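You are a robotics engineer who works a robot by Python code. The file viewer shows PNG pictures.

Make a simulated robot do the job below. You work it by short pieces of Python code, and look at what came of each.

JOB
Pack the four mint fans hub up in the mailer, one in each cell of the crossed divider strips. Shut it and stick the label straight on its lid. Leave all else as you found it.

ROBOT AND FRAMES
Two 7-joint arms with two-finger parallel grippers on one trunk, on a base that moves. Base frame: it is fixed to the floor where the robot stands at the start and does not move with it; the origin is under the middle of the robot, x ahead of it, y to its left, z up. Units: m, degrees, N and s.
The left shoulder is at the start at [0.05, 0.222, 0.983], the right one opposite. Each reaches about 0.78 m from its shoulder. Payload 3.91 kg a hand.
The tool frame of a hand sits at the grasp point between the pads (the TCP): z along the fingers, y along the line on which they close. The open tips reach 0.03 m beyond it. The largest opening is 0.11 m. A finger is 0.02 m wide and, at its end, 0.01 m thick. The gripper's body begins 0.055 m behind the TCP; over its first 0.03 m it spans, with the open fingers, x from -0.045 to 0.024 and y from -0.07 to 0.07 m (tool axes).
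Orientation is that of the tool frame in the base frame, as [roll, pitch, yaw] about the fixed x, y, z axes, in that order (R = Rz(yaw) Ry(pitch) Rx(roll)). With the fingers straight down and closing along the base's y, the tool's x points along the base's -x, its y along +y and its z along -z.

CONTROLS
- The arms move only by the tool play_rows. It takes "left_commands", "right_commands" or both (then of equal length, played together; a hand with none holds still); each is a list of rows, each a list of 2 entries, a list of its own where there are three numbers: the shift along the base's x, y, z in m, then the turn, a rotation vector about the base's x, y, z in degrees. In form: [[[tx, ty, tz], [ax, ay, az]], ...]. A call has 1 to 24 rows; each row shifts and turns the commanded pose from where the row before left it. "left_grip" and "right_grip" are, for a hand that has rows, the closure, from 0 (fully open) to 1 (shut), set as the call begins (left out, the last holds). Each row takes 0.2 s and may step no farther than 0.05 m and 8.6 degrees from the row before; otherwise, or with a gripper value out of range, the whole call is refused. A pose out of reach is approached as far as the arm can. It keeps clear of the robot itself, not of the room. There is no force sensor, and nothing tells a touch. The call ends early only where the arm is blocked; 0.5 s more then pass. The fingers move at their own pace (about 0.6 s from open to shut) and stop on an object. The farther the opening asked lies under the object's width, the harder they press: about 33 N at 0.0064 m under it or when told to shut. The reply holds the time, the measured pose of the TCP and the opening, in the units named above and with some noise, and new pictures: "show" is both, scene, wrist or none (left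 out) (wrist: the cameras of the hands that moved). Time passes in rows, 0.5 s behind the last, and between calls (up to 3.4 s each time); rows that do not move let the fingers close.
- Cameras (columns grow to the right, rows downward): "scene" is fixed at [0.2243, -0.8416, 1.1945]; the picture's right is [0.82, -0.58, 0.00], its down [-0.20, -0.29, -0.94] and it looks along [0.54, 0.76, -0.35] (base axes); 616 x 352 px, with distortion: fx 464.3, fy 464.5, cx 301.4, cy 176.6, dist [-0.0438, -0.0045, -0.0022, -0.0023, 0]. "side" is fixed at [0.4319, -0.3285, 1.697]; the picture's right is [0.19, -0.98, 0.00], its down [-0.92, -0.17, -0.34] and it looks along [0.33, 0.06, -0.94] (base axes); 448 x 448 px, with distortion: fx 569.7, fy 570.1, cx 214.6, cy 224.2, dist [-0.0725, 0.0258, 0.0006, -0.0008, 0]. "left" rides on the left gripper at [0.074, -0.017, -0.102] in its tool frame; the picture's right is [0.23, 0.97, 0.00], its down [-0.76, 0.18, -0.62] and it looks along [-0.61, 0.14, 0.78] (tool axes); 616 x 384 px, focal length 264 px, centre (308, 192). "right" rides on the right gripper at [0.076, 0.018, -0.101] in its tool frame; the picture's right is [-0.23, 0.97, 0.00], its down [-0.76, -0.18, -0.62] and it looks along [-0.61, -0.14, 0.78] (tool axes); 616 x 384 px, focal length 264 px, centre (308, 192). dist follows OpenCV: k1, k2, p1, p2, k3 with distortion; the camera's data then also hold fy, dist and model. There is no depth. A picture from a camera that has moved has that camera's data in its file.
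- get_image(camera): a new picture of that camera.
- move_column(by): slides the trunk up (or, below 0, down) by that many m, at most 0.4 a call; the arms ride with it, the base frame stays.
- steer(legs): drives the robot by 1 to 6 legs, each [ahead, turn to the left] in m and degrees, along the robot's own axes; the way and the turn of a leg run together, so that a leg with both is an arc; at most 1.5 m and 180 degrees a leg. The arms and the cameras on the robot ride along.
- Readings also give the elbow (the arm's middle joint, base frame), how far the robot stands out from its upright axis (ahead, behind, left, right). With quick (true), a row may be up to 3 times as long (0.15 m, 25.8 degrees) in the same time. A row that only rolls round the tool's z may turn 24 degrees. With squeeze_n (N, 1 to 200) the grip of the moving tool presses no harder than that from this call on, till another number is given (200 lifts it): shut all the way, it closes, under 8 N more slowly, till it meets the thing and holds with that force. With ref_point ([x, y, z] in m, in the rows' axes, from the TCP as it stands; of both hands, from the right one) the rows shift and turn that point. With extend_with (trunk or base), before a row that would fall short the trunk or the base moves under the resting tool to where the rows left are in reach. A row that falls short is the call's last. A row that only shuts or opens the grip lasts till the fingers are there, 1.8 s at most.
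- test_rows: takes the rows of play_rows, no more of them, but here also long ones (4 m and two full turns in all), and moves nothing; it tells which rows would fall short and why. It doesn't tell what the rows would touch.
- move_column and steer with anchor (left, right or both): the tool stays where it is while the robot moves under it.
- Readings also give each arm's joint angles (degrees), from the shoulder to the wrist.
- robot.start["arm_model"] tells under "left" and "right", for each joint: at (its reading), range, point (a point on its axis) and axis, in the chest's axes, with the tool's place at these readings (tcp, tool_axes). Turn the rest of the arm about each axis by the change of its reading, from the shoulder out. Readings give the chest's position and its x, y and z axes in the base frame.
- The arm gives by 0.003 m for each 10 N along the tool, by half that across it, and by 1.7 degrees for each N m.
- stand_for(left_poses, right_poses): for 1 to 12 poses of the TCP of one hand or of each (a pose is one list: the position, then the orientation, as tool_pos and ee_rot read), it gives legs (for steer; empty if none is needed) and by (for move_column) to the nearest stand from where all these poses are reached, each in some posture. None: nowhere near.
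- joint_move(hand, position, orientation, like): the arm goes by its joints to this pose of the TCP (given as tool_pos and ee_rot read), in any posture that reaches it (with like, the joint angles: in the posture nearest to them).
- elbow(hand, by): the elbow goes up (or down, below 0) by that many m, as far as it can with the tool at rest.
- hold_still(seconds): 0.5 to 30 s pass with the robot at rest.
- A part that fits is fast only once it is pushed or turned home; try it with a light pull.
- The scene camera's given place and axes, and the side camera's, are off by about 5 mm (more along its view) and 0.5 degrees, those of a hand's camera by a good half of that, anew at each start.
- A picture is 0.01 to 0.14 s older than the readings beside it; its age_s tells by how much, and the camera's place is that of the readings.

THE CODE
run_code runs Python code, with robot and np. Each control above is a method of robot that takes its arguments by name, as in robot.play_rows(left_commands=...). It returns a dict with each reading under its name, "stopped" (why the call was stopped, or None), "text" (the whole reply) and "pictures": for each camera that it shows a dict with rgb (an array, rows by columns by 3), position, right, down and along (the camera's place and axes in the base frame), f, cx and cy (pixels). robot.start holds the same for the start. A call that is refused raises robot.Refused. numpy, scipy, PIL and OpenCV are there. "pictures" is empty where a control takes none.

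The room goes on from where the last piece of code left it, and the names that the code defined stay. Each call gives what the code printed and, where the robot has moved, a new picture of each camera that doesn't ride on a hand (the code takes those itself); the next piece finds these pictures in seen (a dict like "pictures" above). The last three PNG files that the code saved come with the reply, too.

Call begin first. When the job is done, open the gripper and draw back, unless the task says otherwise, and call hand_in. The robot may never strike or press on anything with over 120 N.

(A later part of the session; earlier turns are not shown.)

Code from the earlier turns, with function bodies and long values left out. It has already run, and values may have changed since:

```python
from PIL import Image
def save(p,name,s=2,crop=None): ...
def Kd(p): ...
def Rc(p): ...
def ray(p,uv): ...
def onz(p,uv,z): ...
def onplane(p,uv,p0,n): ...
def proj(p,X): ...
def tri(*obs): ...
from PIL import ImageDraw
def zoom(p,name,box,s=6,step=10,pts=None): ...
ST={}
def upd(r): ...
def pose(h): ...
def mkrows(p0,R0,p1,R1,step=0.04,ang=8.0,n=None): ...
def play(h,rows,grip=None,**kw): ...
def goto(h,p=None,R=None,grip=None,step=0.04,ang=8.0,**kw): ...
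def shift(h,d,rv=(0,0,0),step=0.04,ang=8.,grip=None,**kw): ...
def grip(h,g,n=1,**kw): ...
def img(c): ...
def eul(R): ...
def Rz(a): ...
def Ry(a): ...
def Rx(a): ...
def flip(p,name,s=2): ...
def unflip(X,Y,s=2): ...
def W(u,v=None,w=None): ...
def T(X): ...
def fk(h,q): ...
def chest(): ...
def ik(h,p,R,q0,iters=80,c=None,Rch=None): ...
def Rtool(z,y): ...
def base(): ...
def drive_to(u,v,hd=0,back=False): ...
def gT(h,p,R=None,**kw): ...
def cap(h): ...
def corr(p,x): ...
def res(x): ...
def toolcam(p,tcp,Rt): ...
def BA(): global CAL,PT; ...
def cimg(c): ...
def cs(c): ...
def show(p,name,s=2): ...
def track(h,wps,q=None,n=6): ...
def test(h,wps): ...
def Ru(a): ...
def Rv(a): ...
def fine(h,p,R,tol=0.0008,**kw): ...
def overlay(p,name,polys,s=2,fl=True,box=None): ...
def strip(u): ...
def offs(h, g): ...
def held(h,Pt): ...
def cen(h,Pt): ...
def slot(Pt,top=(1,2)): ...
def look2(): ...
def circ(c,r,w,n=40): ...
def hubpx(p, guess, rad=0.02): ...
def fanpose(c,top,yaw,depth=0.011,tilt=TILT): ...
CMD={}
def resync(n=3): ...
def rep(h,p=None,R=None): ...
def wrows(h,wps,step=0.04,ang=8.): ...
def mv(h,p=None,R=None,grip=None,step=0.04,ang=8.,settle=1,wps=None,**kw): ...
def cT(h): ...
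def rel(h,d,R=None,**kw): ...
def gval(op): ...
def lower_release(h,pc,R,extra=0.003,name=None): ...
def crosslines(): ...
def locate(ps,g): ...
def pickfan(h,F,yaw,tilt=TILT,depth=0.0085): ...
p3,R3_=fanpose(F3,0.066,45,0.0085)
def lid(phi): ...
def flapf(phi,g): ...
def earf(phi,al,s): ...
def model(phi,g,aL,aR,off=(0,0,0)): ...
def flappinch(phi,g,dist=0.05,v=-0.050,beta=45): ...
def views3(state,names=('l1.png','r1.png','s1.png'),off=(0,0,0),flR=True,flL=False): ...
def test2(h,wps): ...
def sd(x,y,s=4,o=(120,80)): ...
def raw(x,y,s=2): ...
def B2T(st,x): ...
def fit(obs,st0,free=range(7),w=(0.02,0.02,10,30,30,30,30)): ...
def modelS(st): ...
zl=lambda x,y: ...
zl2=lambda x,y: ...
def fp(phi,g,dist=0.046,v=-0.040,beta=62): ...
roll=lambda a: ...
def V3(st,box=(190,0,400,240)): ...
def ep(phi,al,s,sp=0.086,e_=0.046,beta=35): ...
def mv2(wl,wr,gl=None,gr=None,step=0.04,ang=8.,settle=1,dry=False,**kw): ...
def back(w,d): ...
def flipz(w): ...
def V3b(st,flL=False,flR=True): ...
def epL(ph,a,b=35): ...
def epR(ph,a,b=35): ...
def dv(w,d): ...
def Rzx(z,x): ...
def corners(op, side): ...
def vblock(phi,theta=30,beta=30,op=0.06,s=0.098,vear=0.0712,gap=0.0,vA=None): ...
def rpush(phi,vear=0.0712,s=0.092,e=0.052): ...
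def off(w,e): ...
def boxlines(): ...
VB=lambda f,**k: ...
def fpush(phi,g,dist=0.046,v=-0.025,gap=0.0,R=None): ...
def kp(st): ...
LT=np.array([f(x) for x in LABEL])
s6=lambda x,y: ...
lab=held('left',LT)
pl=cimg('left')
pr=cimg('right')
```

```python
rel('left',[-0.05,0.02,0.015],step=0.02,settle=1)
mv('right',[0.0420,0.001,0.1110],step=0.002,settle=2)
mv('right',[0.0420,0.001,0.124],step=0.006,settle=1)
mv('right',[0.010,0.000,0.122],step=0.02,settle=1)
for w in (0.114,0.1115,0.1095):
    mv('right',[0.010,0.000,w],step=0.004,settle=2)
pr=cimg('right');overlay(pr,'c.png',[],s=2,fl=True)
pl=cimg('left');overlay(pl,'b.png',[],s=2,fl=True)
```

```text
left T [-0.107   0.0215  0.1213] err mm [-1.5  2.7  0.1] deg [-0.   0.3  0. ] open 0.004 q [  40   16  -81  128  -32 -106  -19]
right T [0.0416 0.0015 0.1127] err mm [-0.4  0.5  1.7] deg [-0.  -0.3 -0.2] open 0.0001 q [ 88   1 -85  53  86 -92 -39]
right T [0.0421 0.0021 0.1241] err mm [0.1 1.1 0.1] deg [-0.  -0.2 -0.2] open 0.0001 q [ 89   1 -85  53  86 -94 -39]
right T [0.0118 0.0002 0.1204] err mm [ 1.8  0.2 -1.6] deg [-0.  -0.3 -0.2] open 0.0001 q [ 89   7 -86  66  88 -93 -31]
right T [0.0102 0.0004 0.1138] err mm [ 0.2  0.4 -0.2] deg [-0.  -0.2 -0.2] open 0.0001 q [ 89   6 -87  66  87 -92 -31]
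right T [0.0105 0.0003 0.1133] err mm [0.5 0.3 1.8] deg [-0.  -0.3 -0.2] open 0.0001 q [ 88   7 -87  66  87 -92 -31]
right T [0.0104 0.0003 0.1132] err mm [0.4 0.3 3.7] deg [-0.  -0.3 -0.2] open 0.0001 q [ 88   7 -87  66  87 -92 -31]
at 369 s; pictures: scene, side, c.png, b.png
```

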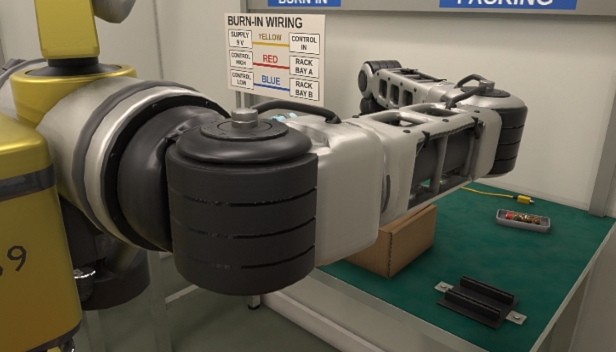

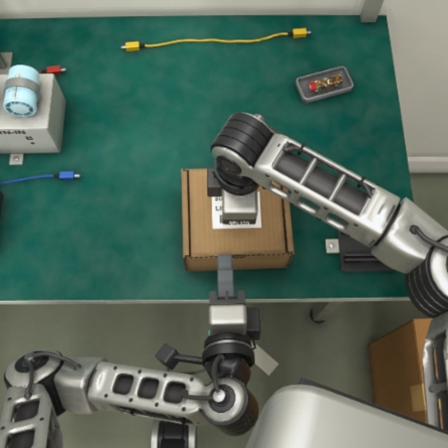

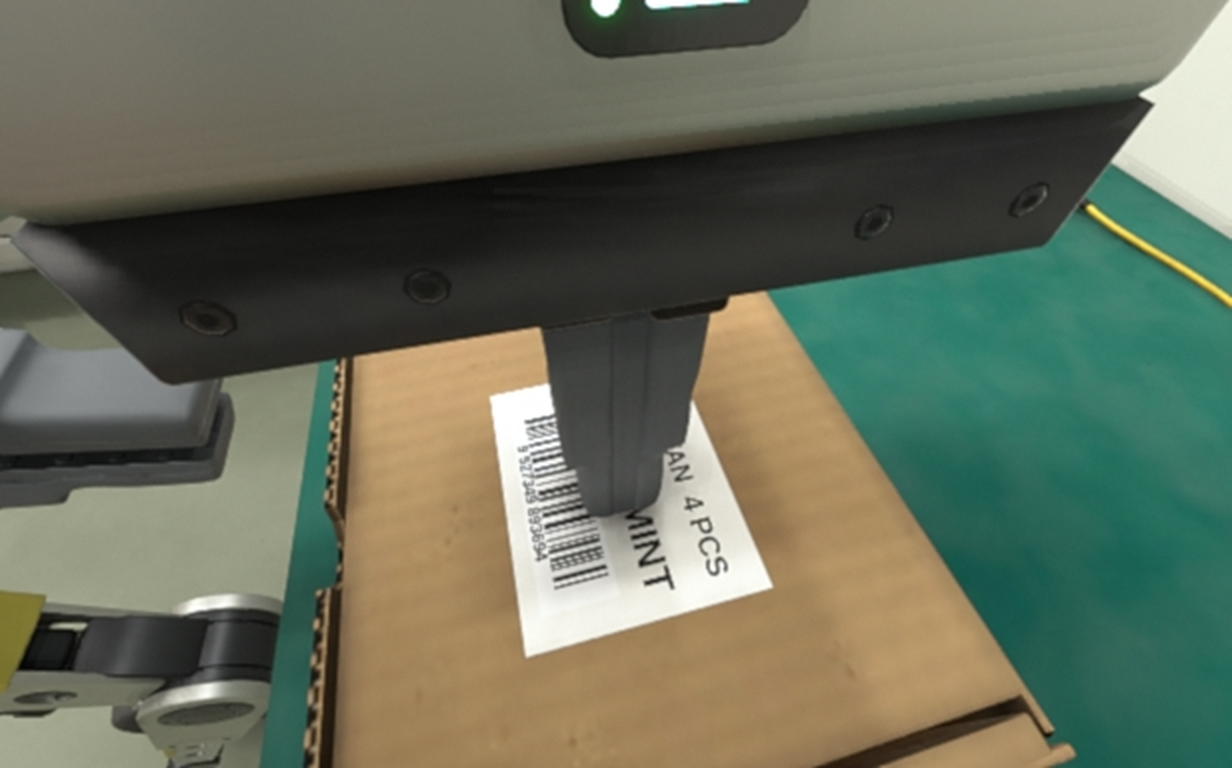

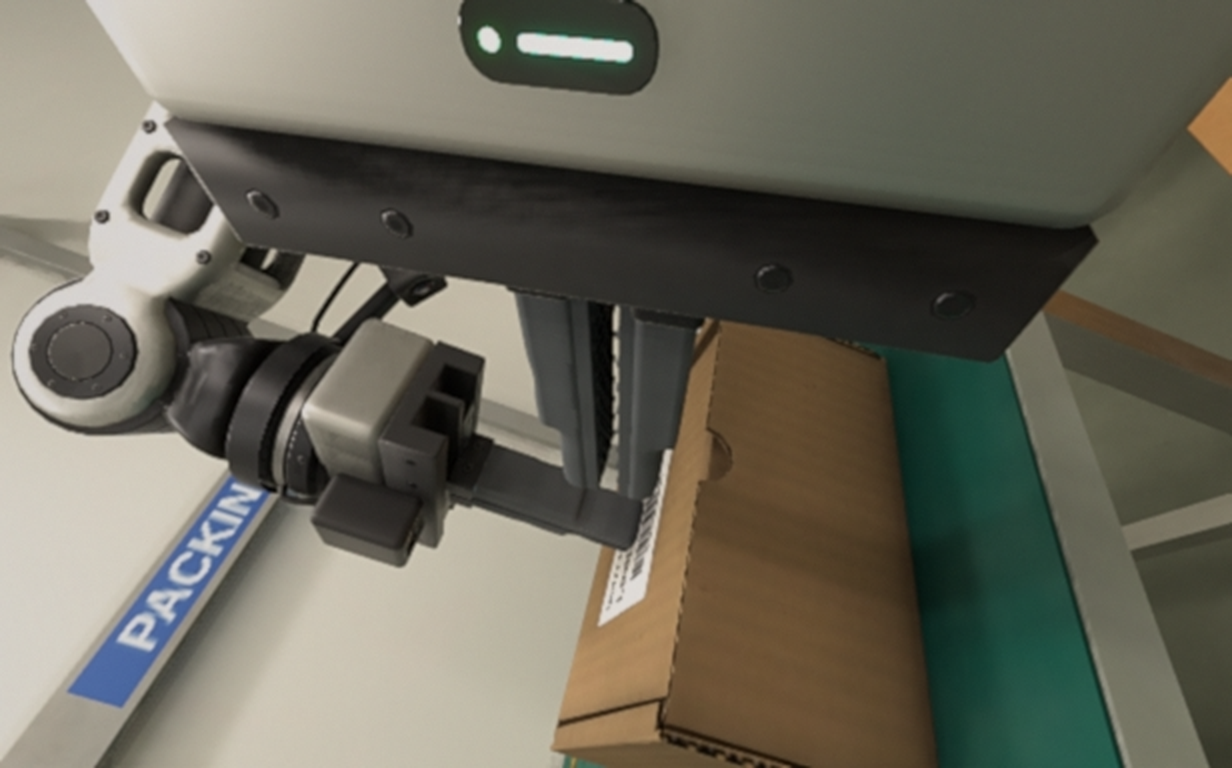

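```python
upd(robot.hold_still(seconds=0.6))
spots=[(0.028,0.0),(0.028,0.026),(0.010,0.026),(-0.009,0.026),(-0.009,0.0),(-0.009,-0.026),(0.010,-0.026),(0.028,-0.026)]
R0=CMD['right'][1] if isinstance(CMD['right'],(tuple,list)) else None
for (u,v) in spots:
    c=cT('right')
    mv('right',[c[0],c[1],0.1215],step=0.008,settle=0)
    mv('right',[u-0.025*v*0,v,0.1205],step=0.02,settle=0)
    mv('right',[u,v,0.114],step=0.005,settle=0)
    mv('right',[u,v,0.1095],step=0.003,settle=3)
c=cT('right')
mv('right',[c[0],c[1],0.125],step=0.008,settle=0)
mv('right',[0.01,-0.03,0.16],step=0.02,settle=1)
pr=cimg('right');overlay(pr,'c.png',[],s=2,fl=True)
pl=cimg('left');overlay(pl,'b.png',[],s=2,fl=True)
```

```text
right T [ 0.0106 -0.0004  0.121 ] err mm [ 0.6 -0.4 -0.5] deg [-0.  -0.2 -0.2] open 0.0001 q [ 89   6 -86  66  88 -93 -31]
right T [ 0.0294 -0.0004  0.1211] err mm [ 1.4 -0.4  0.6] deg [-0.  -0.1 -0.2] open 0.0001 q [ 89   4 -86  59  87 -92 -35]
right T [ 0.0295 -0.0001  0.1135] err mm [ 1.5 -0.1 -0.5] deg [-0.  -0.2 -0.2] open 0.0001 q [ 88   4 -86  59  86 -92 -35]
right T [0.0283 0.0001 0.1131] err mm [0.3 0.1 3.6] deg [-0.  -0.4 -0.2] open 0.0001 q [ 88   4 -86  59  86 -92 -35]
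right T [0.0286 0.0008 0.1215] err mm [0.6 0.8 0. ] deg [-0.1 -0.1 -0.2] open 0.0001 q [ 89   4 -86  59  87 -93 -35]
right T [0.0283 0.0258 0.1204] err mm [ 0.3 -0.2 -0.1] deg [-0.1  0.  -0.2] open 0.0001 q [ 88  -1 -86  54  86 -93 -35]
right T [0.0283 0.0268 0.1135] err mm [ 0.3  0.8 -0.5] deg [-0.1  0.  -0.2] open 0.0001 q [ 88  -1 -86  54  86 -92 -36]
right T [0.0288 0.0262 0.113 ] err mm [0.8 0.2 3.5] deg [-0.1 -0.3 -0.2] open 0.0001 q [ 88  -1 -86  54  85 -92 -36]
right T [0.0276 0.0262 0.1203] err mm [-0.4  0.2 -1.2] deg [-0.  -0.2 -0.2] open 0.0001 q [ 88  -1 -85  54  86 -93 -35]
right T [0.0103 0.026  0.1202] err mm [ 0.3 -0.  -0.3] deg [-0.1 -0.2 -0.3] open 0.0001 q [ 88   2 -86  62  86 -92 -31]
right T [0.0116 0.0271 0.1121] err mm [ 1.6  1.1 -1.9] deg [-0.1  0.  -0.2] open 0.0001 q [ 87   2 -86  61  86 -92 -31]
right T [0.0096 0.0279 0.1122] err mm [-0.4  1.9  2.7] deg [-0.1 -0.1 -0.2] open 0.0001 q [ 87   2 -86  61  86 -92 -31]
right T [0.0103 0.0275 0.1201] err mm [ 0.3  1.5 -1.4] deg [-0.1  0.  -0.2] open 0.0001 q [ 88   2 -86  62  86 -93 -31]
right T [-0.0088  0.0266  0.1192] err mm [ 0.2  0.6 -1.3] deg [-0.1 -0.1 -0.2] open 0.0001 q [ 87   4 -86  69  86 -93 -26]
right T [-0.009   0.0272  0.1123] err mm [ 0.   1.2 -1.7] deg [-0.1  0.  -0.2] open 0.0001 q [ 87   4 -86  68  85 -92 -26]
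right T [-0.0071  0.0265  0.1113] err mm [1.9 0.5 1.8] deg [-0.1 -0.1 -0.2] open 0.0001 q [ 86   4 -86  68  85 -92 -26]
right T [-0.0088  0.0265  0.1207] err mm [ 0.2  0.5 -0.8] deg [-0.1  0.  -0.2] open 0.0001 q [ 87   4 -85  68  86 -93 -26]
right T [-0.0077  0.0006  0.1194] err mm [ 1.3  0.6 -1.1] deg [-0.  -0.  -0.2] open 0.0001 q [ 87   9 -85  73  85 -94 -27]
right T [-0.0089 -0.0006  0.1118] err mm [ 0.1 -0.6 -2.2] deg [-0.1  0.  -0.2] open 0.0001 q [ 86   9 -85  73  85 -93 -27]
right T [-0.008  -0.0005  0.1116] err mm [ 1.  -0.5  2.1] deg [-0.1 -0.1 -0.2] open 0.0001 q [ 86   9 -85  73  85 -93 -27]
right T [-0.0082  0.0013  0.1178] err mm [ 0.8  1.3 -3.7] deg [-0.1  0.  -0.2] open 0.0001 q [ 89   9 -87  73  88 -92 -27]
right T [-0.0072 -0.0247  0.1189] err mm [ 1.8  1.3 -1.6] deg [-0.  -0.  -0.1] open 0.0001 q [ 88  13 -87  76  88 -92 -27]
right T [-0.0074 -0.0259  0.1132] err mm [ 1.6  0.1 -0.8] deg [-0.1  0.1 -0.2] open 0.0001 q [ 88  14 -87  77  87 -92 -27]
right T [-0.0085 -0.0264  0.111 ] err mm [ 0.5 -0.4  1.5] deg [-0.  -0.1 -0.2] open 0.0001 q [ 88  14 -87  77  87 -92 -27]
right T [-0.009  -0.0264  0.12  ] err mm [-0.  -0.4 -1.5] deg [-0.1  0.  -0.2] open 0.0001 q [ 88  14 -86  77  88 -93 -27]
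right T [ 0.0122 -0.0248  0.1186] err mm [ 2.2  1.2 -1.9] deg [-0.1  0.1 -0.1] open 0.0001 q [ 88  11 -86  70  87 -93 -32]
right T [ 0.0103 -0.0258  0.1133] err mm [ 0.3  0.2 -0.7] deg [-0.  -0.1 -0.2] open 0.0001 q [ 88  11 -87  70  87 -92 -32]
right T [ 0.011  -0.0258  0.1117] err mm [1.  0.2 2.2] deg [-0.  -0.3 -0.2] open 0.0001 q [ 87  11 -87  70  86 -92 -32]
right T [ 0.0125 -0.0269  0.1209] err mm [ 2.5 -0.9 -0.6] deg [-0.2 -0.1 -0.2] open 0.0001 q [ 88  11 -86  70  87 -93 -32]
right T [ 0.0293 -0.0265  0.1201] err mm [ 1.3 -0.5 -0.4] deg [-0.2  0.  -0.2] open 0.0001 q [ 88   9 -86  64  87 -93 -36]
right T [ 0.0284 -0.0249  0.113 ] err mm [ 0.4  1.1 -1. ] deg [-0.2 -0.1 -0.2] open 0.0001 q [ 88   9 -86  64  86 -92 -36]
right T [ 0.0287 -0.0255  0.1124] err mm [0.7 0.5 2.9] deg [-0.  -0.3 -0.2] open 0.0001 q [ 87   9 -86  64  86 -92 -36]
right T [ 0.0285 -0.027   0.1244] err mm [ 0.5 -1.  -0.6] deg [-0.1  0.  -0.2] open 0.0001 q [ 88   9 -85  64  86 -93 -36]
right T [ 0.01   -0.0309  0.1585] err mm [-0.  -0.9 -1.5] deg [-0.1 -0.1 -0.2] open 0.0001 q [ 91  12 -83  71  88 -97 -32]
at 397 s; pictures: scene, side, c.png, b.png
```

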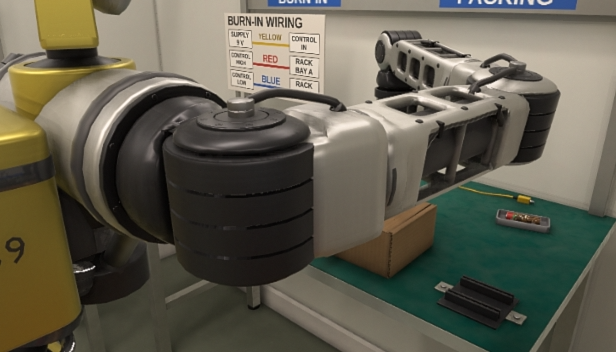

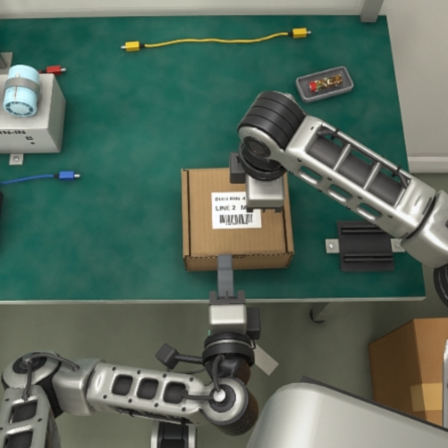

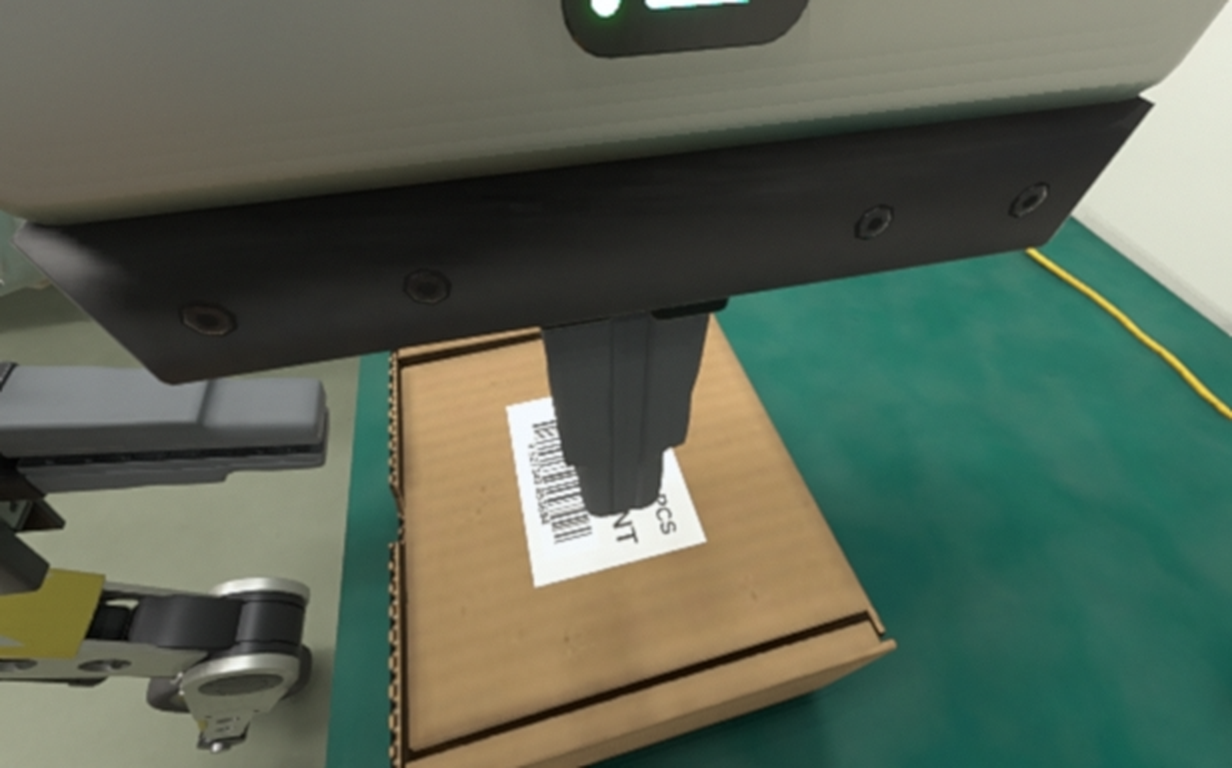

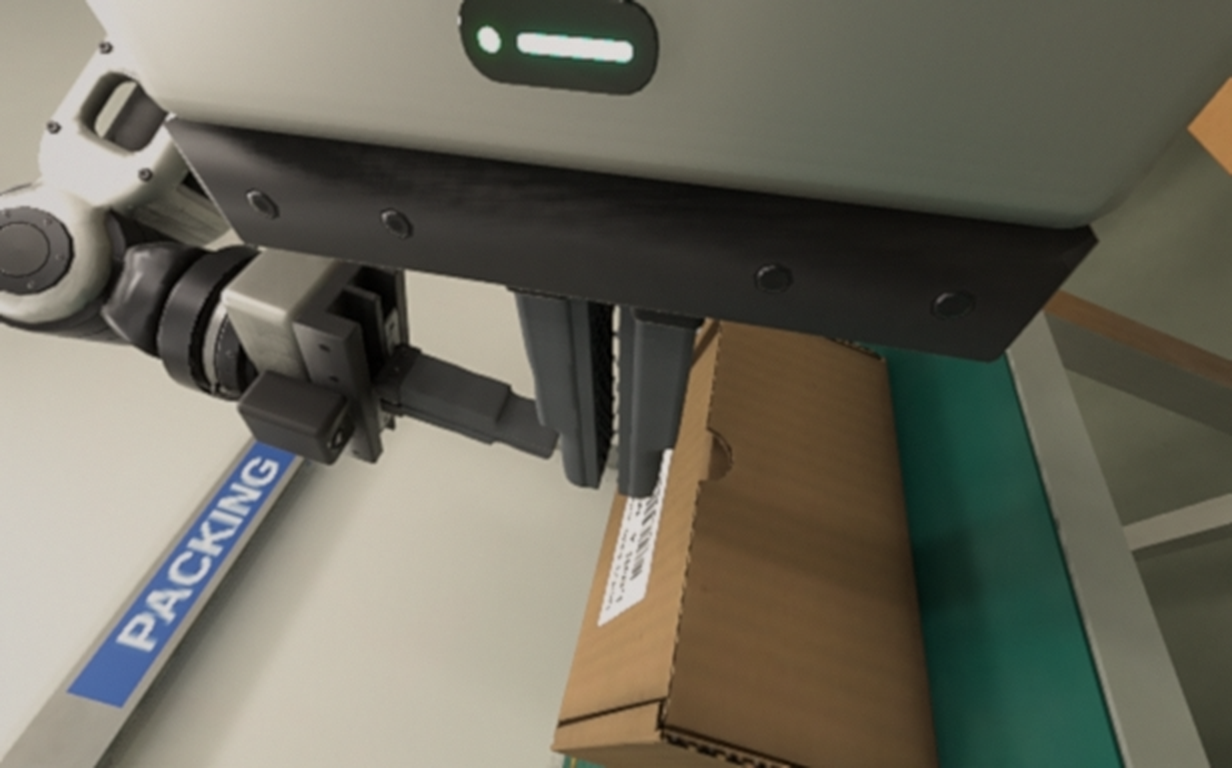

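```python
p0=cimg('side')
for (u,v) in [(-0.020,-0.027),(-0.020,0.0),(-0.020,0.027)]:
    mv('right',[u,v,0.122],step=0.02,settle=0)
    mv('right',[u,v,0.113],step=0.005,settle=0)
    mv('right',[u,v,0.1075],step=0.003,settle=3)
    mv('right',[u,v,0.122],step=0.008,settle=0)
mv('right',[0.010,0.0,0.122],step=0.02,settle=0)
mv('right',[0.010,0.0,0.114],step=0.005,settle=1)
mv('right',[0.010,0.0,0.1085],step=0.003,settle=4)
mv('right',[0.010,0.0,0.1122],step=0.003,settle=2)
pa=cimg('left'); ra=cimg('right')
mv('right',[0.010,-0.005,0.1122],step=0.002,settle=2)
pb=cimg('left'); rb=cimg('right')
mv('right',[0.010,-0.005,0.125],step=0.006,settle=0)
mv('right',[0.010,-0.06,0.16],step=0.02,settle=1)
overlay(ra,'a.png',[],s=3,fl=True,box=(140,130,560,384))
overlay(rb,'b.png',[],s=3,fl=True,box=(140,130,560,384))
p1=cimg('side')
overlay(p1,'c.png',[],s=6,fl=False,box=(160,140,320,300))
```

```text
right T [-0.0201 -0.027   0.1206] err mm [-0.1 -0.  -1.4] deg [-0.1 -0.1 -0.2] open 0.0001 q [ 87  15 -86  80  87 -93 -25]
right T [-0.0189 -0.0268  0.1124] err mm [ 1.1  0.2 -0.6] deg [-0.1  0.  -0.2] open 0.0001 q [ 87  15 -86  80  86 -93 -25]
right T [-0.0187 -0.0275  0.1107] err mm [ 1.3 -0.5  3.2] deg [ 0.1 -0.4 -0.3] open 0.0001 q [ 86  15 -86  80  86 -92 -25]
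right T [-0.0207 -0.0273  0.1218] err mm [-0.7 -0.3 -0.2] deg [-0.  -0.1 -0.2] open 0.0001 q [ 87  15 -85  80  86 -94 -25]
right T [-0.0181  0.0014  0.122 ] err mm [1.9 1.4 0. ] deg [-0.  -0.  -0.2] open 0.0001 q [ 87  10 -85  76  86 -94 -24]
right T [-0.0192  0.001   0.1121] err mm [ 0.8  1.  -0.9] deg [-0.  -0.1 -0.2] open 0.0001 q [ 86  10 -86  76  85 -93 -24]
right T [-0.02    0.0017  0.1108] err mm [0.  1.7 3.3] deg [-0.  -0.5 -0.2] open 0.0001 q [ 86  10 -86  76  85 -93 -24]
right T [-0.02    0.0002  0.1209] err mm [ 0.   0.2 -1.1] deg [-0.1  0.  -0.2] open 0.0001 q [ 87  10 -86  76  86 -93 -24]
right T [-0.0189  0.0267  0.1211] err mm [ 1.1 -0.3 -0.9] deg [-0.2  0.1 -0.2] open 0.0001 q [ 87   5 -86  72  86 -93 -24]
right T [-0.02    0.0272  0.1118] err mm [ 0.   0.2 -1.2] deg [-0.1  0.  -0.2] open 0.0001 q [ 86   5 -86  72  85 -92 -24]
right T [-0.0188  0.0276  0.1111] err mm [1.2 0.6 3.6] deg [-0.1 -0.3 -0.3] open 0.0001 q [ 86   5 -86  72  85 -92 -24]
right T [-0.02    0.0284  0.1212] err mm [-0.   1.4 -0.8] deg [-0.1 -0.2 -0.1] open 0.0001 q [ 87   5 -85  72  86 -93 -24]
right T [0.0104 0.0009 0.1208] err mm [ 0.4  0.9 -1.2] deg [-0.1 -0.1 -0.1] open 0.0001 q [ 87   6 -85  66  85 -93 -31]
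right T [0.0099 0.0002 0.1127] err mm [-0.1  0.2 -1.3] deg [-0.1 -0.2 -0.1] open 0.0001 q [ 86   6 -85  66  85 -93 -31]
right T [0.0103 0.0012 0.1113] err mm [0.3 1.2 2.8] deg [-0.  -0.3 -0.2] open 0.0001 q [ 86   6 -85  66  84 -92 -31]
right T [0.0103 0.0012 0.1115] err mm [ 0.3  1.2 -0.7] deg [-0.  -0.2 -0.2] open 0.0001 q [ 86   6 -85  66  85 -92 -31]
right T [ 0.0119 -0.0036  0.1124] err mm [1.9 1.4 0.2] deg [-0.  -0.1 -0.2] open 0.0001 q [ 86   7 -85  67  85 -92 -31]
right T [ 0.0111 -0.0039  0.1238] err mm [ 1.1  1.1 -1.2] deg [-0.1 -0.1 -0.2] open 0.0001 q [ 87   7 -84  67  85 -94 -31]
right T [ 0.0096 -0.0593  0.1597] err mm [-0.4  0.7 -0.3] deg [-0.1 -0.1 -0.2] open 0.0001 q [ 91  17 -84  74  90 -96 -33]
at 415 s; pictures: scene, side, a.png, b.png, c.png
```

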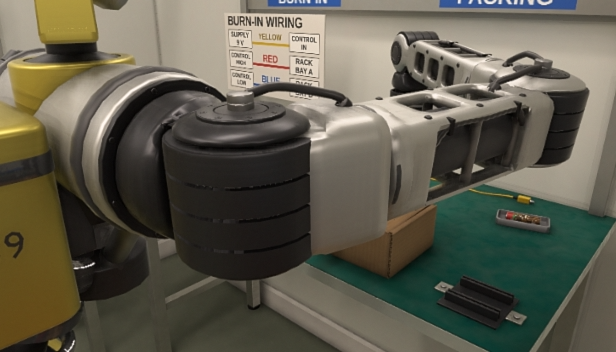

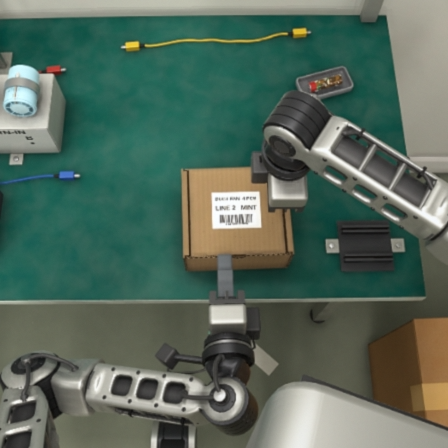

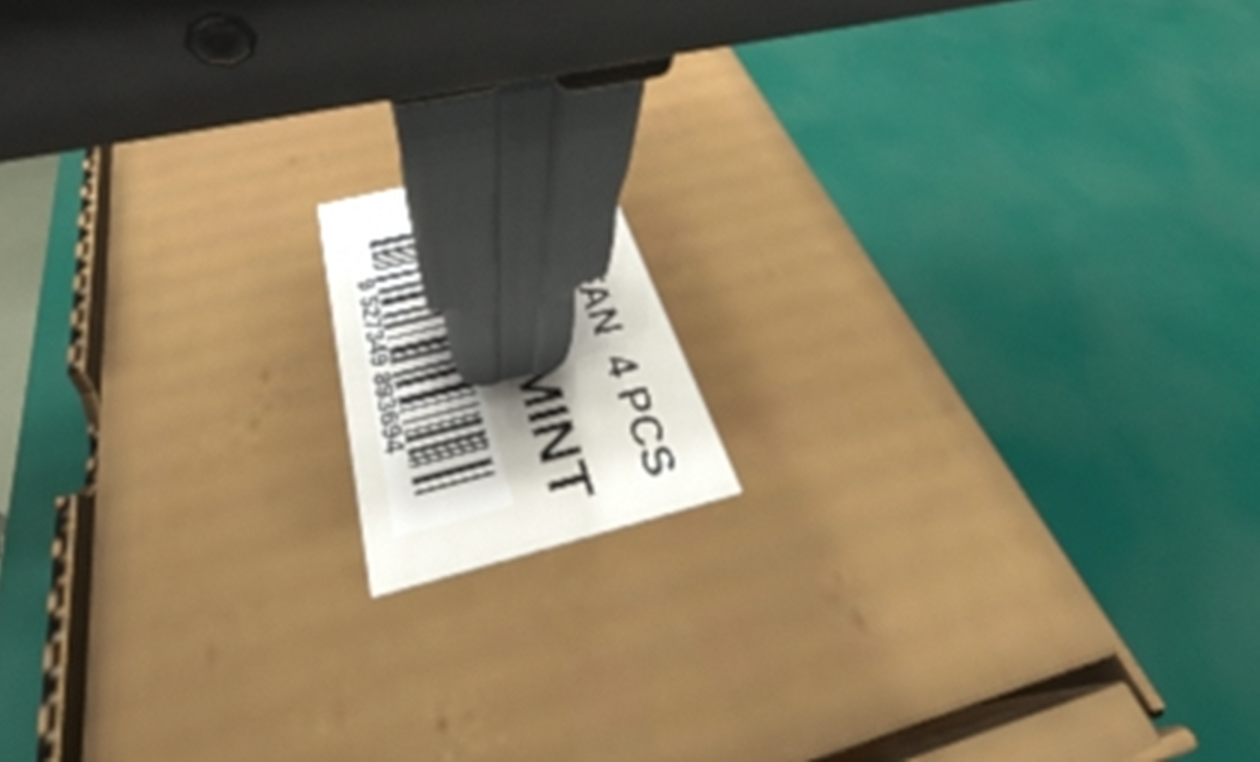

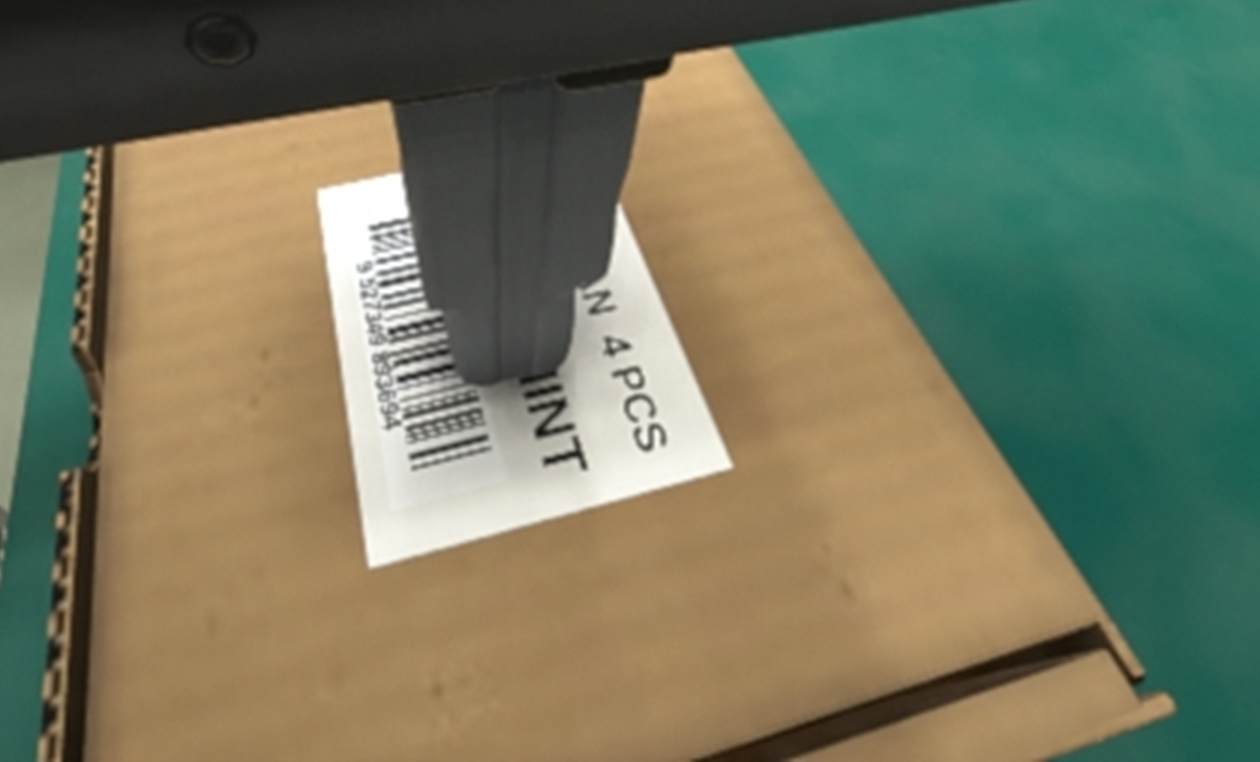

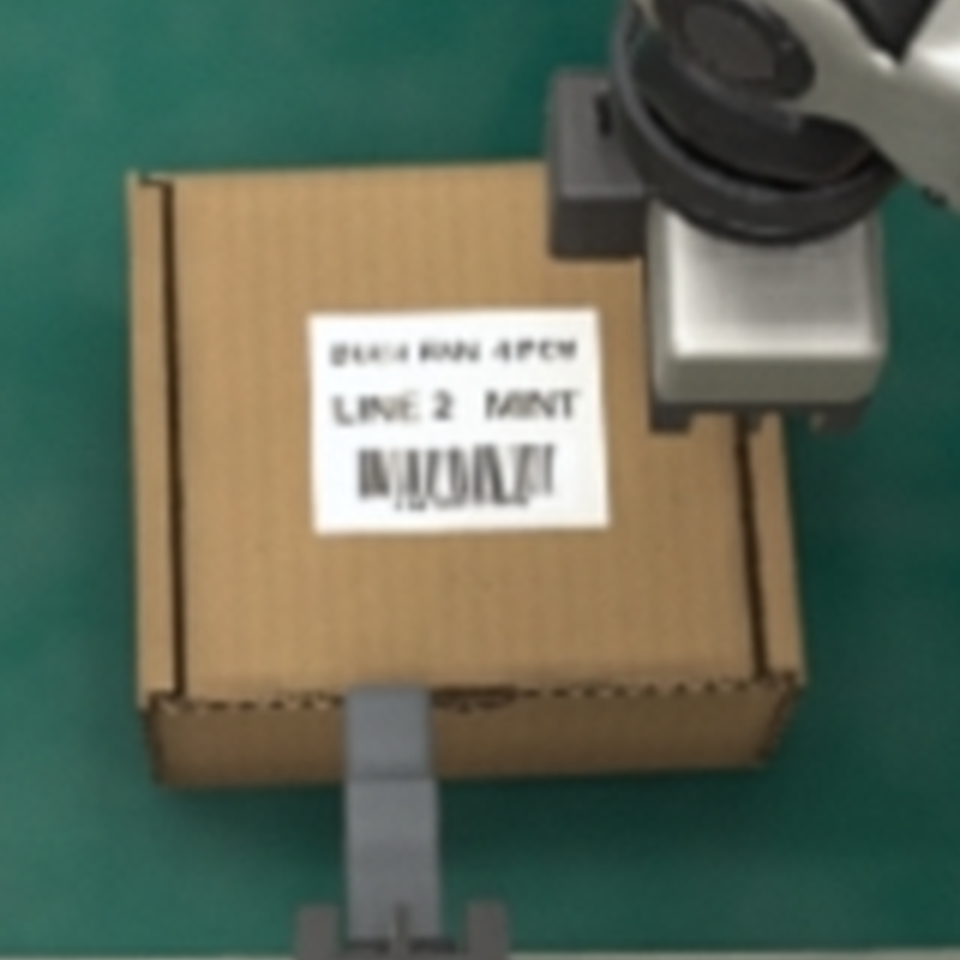

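```python
mv('right',[0.010,-0.004,0.124],step=0.02,settle=0)
mv('right',[0.010,-0.004,0.114],step=0.005,settle=1)
mv('right',[0.010,-0.004,0.1102],step=0.003,settle=2)
ra=cimg('right')
mv('right',[0.010,0.002,0.1102],step=0.002,settle=2)
rb=cimg('right')
mv('right',[0.010,0.002,0.125],step=0.006,settle=0)
mv('right',[0.010,-0.06,0.16],step=0.02,settle=1)
overlay(ra,'a.png',[],s=3,fl=True,box=(140,130,560,384))
overlay(rb,'b.png',[],s=3,fl=True,box=(140,130,560,384))
p2=cimg('side')
overlay(p2,'c.png',[],s=6,fl=False,box=(160,140,320,300))
import cv2
def labfit(p):
    g=p['rgb'][185:236,204:268].astype(float); b=g[...,2]
    big=cv2.resize(b,None,fx=10,fy=10,interpolation=cv2.INTER_CUBIC)
    m=(big>165).astype(np.uint8)
    cs,_=cv2.findContours(m,cv2.RETR_EXTERNAL,cv2.CHAIN_APPROX_NONE)
    c=max(cs,key=cv2.contourArea); M=cv2.moments(c)
    return M['m10']/M['m00']/10,M['m01']/M['m00']/10,cv2.minAreaRect(c)[2]
print(labfit(p1),labfit(p2))
```

```text
right T [ 0.0113 -0.0027  0.123 ] err mm [ 1.3  1.3 -1. ] deg [-0.2  0.  -0.2] open 0.0001 q [ 88   7 -86  67  86 -93 -31]
right T [ 0.0115 -0.0031  0.1139] err mm [ 1.5  0.9 -0.1] deg [-0.1  0.  -0.3] open 0.0001 q [ 87   7 -86  67  86 -92 -31]
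right T [ 0.0105 -0.0032  0.1127] err mm [0.5 0.8 2.5] deg [-0.1 -0.1 -0.3] open 0.0001 q [ 87   7 -86  67  85 -92 -31]
right T [0.0124 0.0012 0.1116] err mm [ 2.4 -0.8  1.4] deg [-0.4 -0.2 -0.4] open 0.0001 q [ 87   6 -86  66  85 -92 -31]
right T [0.0108 0.0027 0.125 ] err mm [0.8 0.7 0. ] deg [-0.  -0.1 -0.3] open 0.0001 q [ 88   6 -85  66  86 -93 -31]
right T [ 0.0114 -0.0581  0.1596] err mm [ 1.4  1.9 -0.4] deg [-0.  -0.1 -0.3] open 0.0001 q [ 90  16 -82  74  88 -98 -33]
(32.05604096573958, 25.151510984217172, 88.43980407714844) (31.41763312995182, 25.020316255892638, 88.16553497314453)
at 422 s; pictures: scene, side, a.png, b.png, c.png
```

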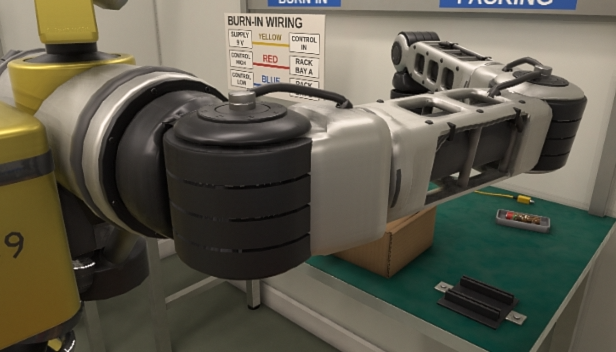

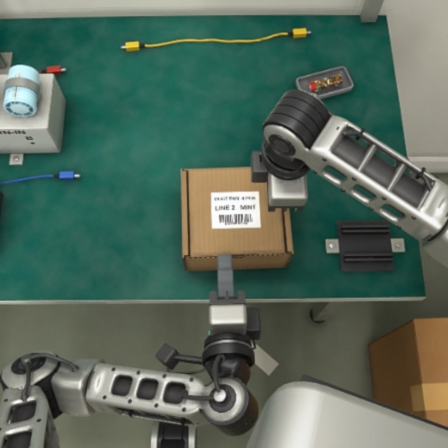

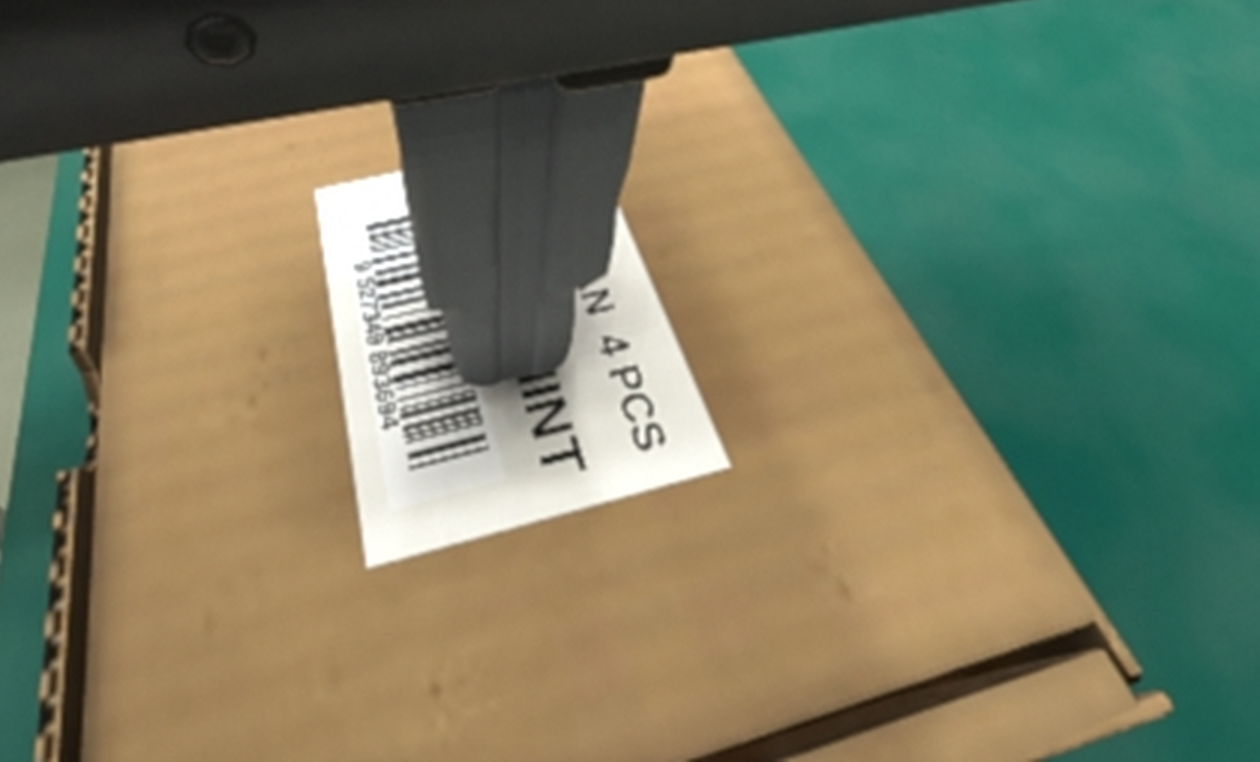

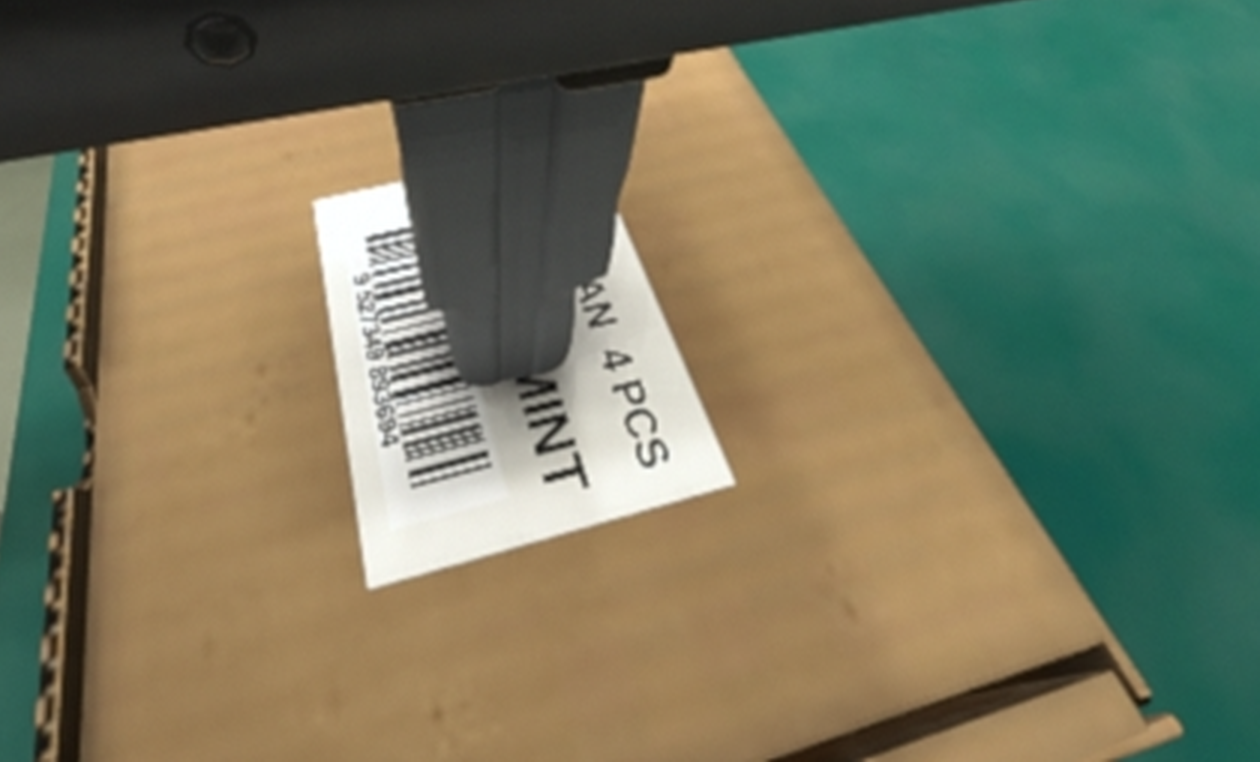

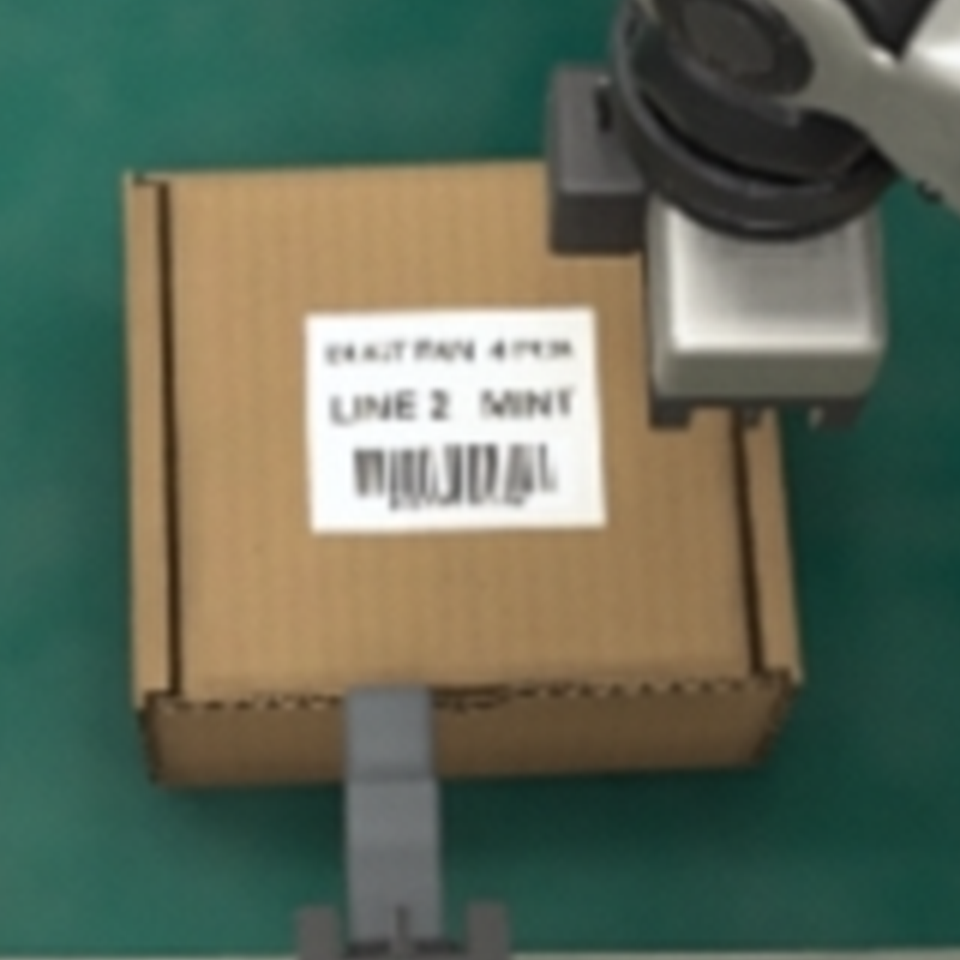

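```python
mv('right',[0.0,-0.10,0.24],step=0.04,settle=0)
mv('right',[-0.06,-0.20,0.26],step=0.04,settle=1,grip=0.0)
rel('left',[0.0,0.05,0.07],step=0.03,settle=0)
rel('left',[0.0,0.10,0.04],step=0.03,settle=1,grip=0.0)
upd(robot.hold_still(seconds=8))
p3=cimg('side')
overlay(p3,'c.png',[],s=6,fl=False,box=(160,140,320,300))
pr=cimg('right');overlay(pr,'b.png',[],s=2,fl=True)
im0=Image.fromarray(robot.start['pictures']['scene']['rgb']); im1=Image.fromarray(robot.start['pictures']['side']['rgb'])
c=Image.new('RGB',(616+448,448)); c.paste(im0,(0,0)); c.paste(im1,(616,0)); c.save('a.png')
print(ST['left_opening'],ST['right_opening'])
```

```text
right T [ 0.0003 -0.0994  0.2392] err mm [ 0.3  0.6 -0.8] deg [-0.  -0.1 -0.3] open 0.0001 q [ 100   22  -82   77   96 -104  -35]
right T [-0.06   -0.198   0.2604] err mm [0.  2.  0.4] deg [-0.2 -0.2 -0.2] open 0.1099 q [ 107   44  -86   97  104 -104  -35]
left T [-0.1066  0.0693  0.1911] err mm [-1.1  0.5 -0.1] deg [-0.   0.5  0. ] open 0.004 q [  34   18  -63  141  -30 -106  -37]
left T [-0.1065  0.0903  0.1991] err mm [ -1.  -78.5 -32.1] deg [-0.2  0.2  0.5] open 0.11 q [  33   21  -60  144  -27 -105  -38]
time: 426.1
left_tool_pos: [0.6261, -0.2361, 0.9771]
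left_ee_rot: [106.2, 0.2, 102.4]
left_opening: 0.11
left_joint angles: [33.2, 21.1, -59.5, 143.9, -26.9, -105.3, -37.6]
left_elbow: [0.4111, -0.047, 0.8561]
left hand out of reach, approached as far as the arm can: row 1 (row 1: joint 4 at its end (1 is at the shoulder); short by 0.004 m and 0.0 degrees)
right_tool_pos: [0.7264, -0.5103, 1.0383]
right_ee_rot: [-179.8, -0.2, -79.4]
right_opening: 0.1099
right_joint angles: [106.6, 44.0, -85.8, 97.1, 103.8, -104.0, -35.1]
right_elbow: [0.5934, -0.7535, 1.1534]
left joints allow a turn about the tool's z of: [260.0, -90.0]
trunk travel left (down, up): [-0.329, 0.153]
robot x, y, heading: [0.2527, -0.3944, 10.4]
stands out: [0.513, 0.293, 0.386, 0.479]
chest position: [0.2553, -0.3939, 1.0878]
chest axes: [[0.9838, 0.179, 0.0], [-0.179, 0.9838, 0.0], [0.0, 0.0, 1.0]]
Traceback (most recent call last):
  File "code94", line 4, in <module>
    rel('left',[0.0,0.10,0.04],step=0.03,settle=1,grip=0.0)
    ~~~^^^^^^^^^^^^^^^^^^^^^^^^^^^^^^^^^^^^^^^^^^^^^^^^^^^^
  File "code28", line 27, in rel
    def rel(h,d,R=None,**kw): return mv(h,cT(h)+np.array(d),R,**kw)
                                     ~~^^^^^^^^^^^^^^^^^^^^^^^^^^^^
  File "code28", line 24, in mv
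    print(r['text']); resync(1); raise RuntimeError('stopped')
                                 ^^^^^^^^^^^^^^^^^^^^^^^^^^^^^
RuntimeError: stopped
at 427 s; pictures: scene, side
```

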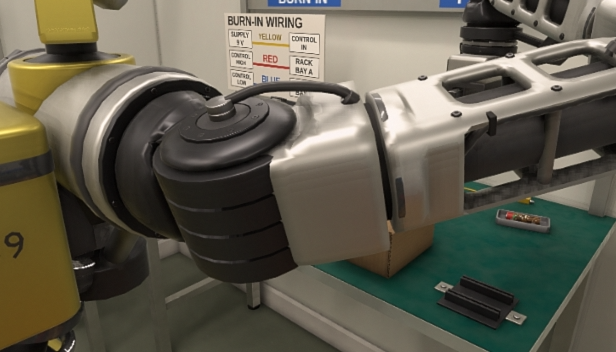

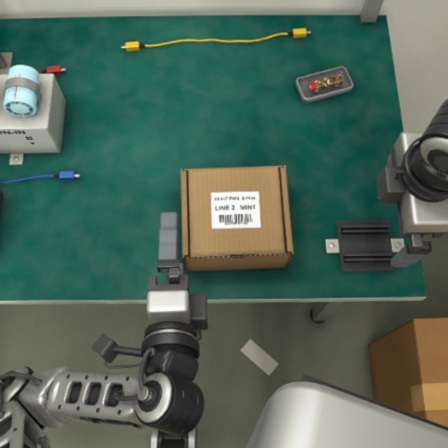

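```python
upd(robot.hold_still(seconds=8))
p3=cimg('side')
overlay(p3,'c.png',[],s=6,fl=False,box=(160,140,320,300))
X=onz(p3,(259,357),0.0); print(X)
sp=robot.start['pictures']; print(list(sp))
ims=[]
for k in sp:
    im=Image.fromarray(sp[k]['rgb']).copy(); d=ImageDraw.Draw(im)
    uv=np.ravel(proj(sp[k],[X])); print(k,uv)
    d.ellipse([uv[0]-30,uv[1]-30,uv[0]+30,uv[1]+30],outline=(255,0,0)); ims.append(im)
c=Image.new('RGB',(1232,896))
for i,im in enumerate(ims): c.paste(im,((i%2)*616,(i//2)*448))
c.save('a.png')
overlay(p3,'b.png',[],s=8,fl=False,box=(220,320,300,400))
```

```text
[ 0.6496 -0.4187  0.    ]
['scene', 'right', 'left', 'side']
scene [347.4457 590.3308]
right [305.428  101.2179]
left [168.4043  25.4561]
side [258.6099 358.3963]
at 435 s; pictures: scene, side, c.png, a.png, b.png
```

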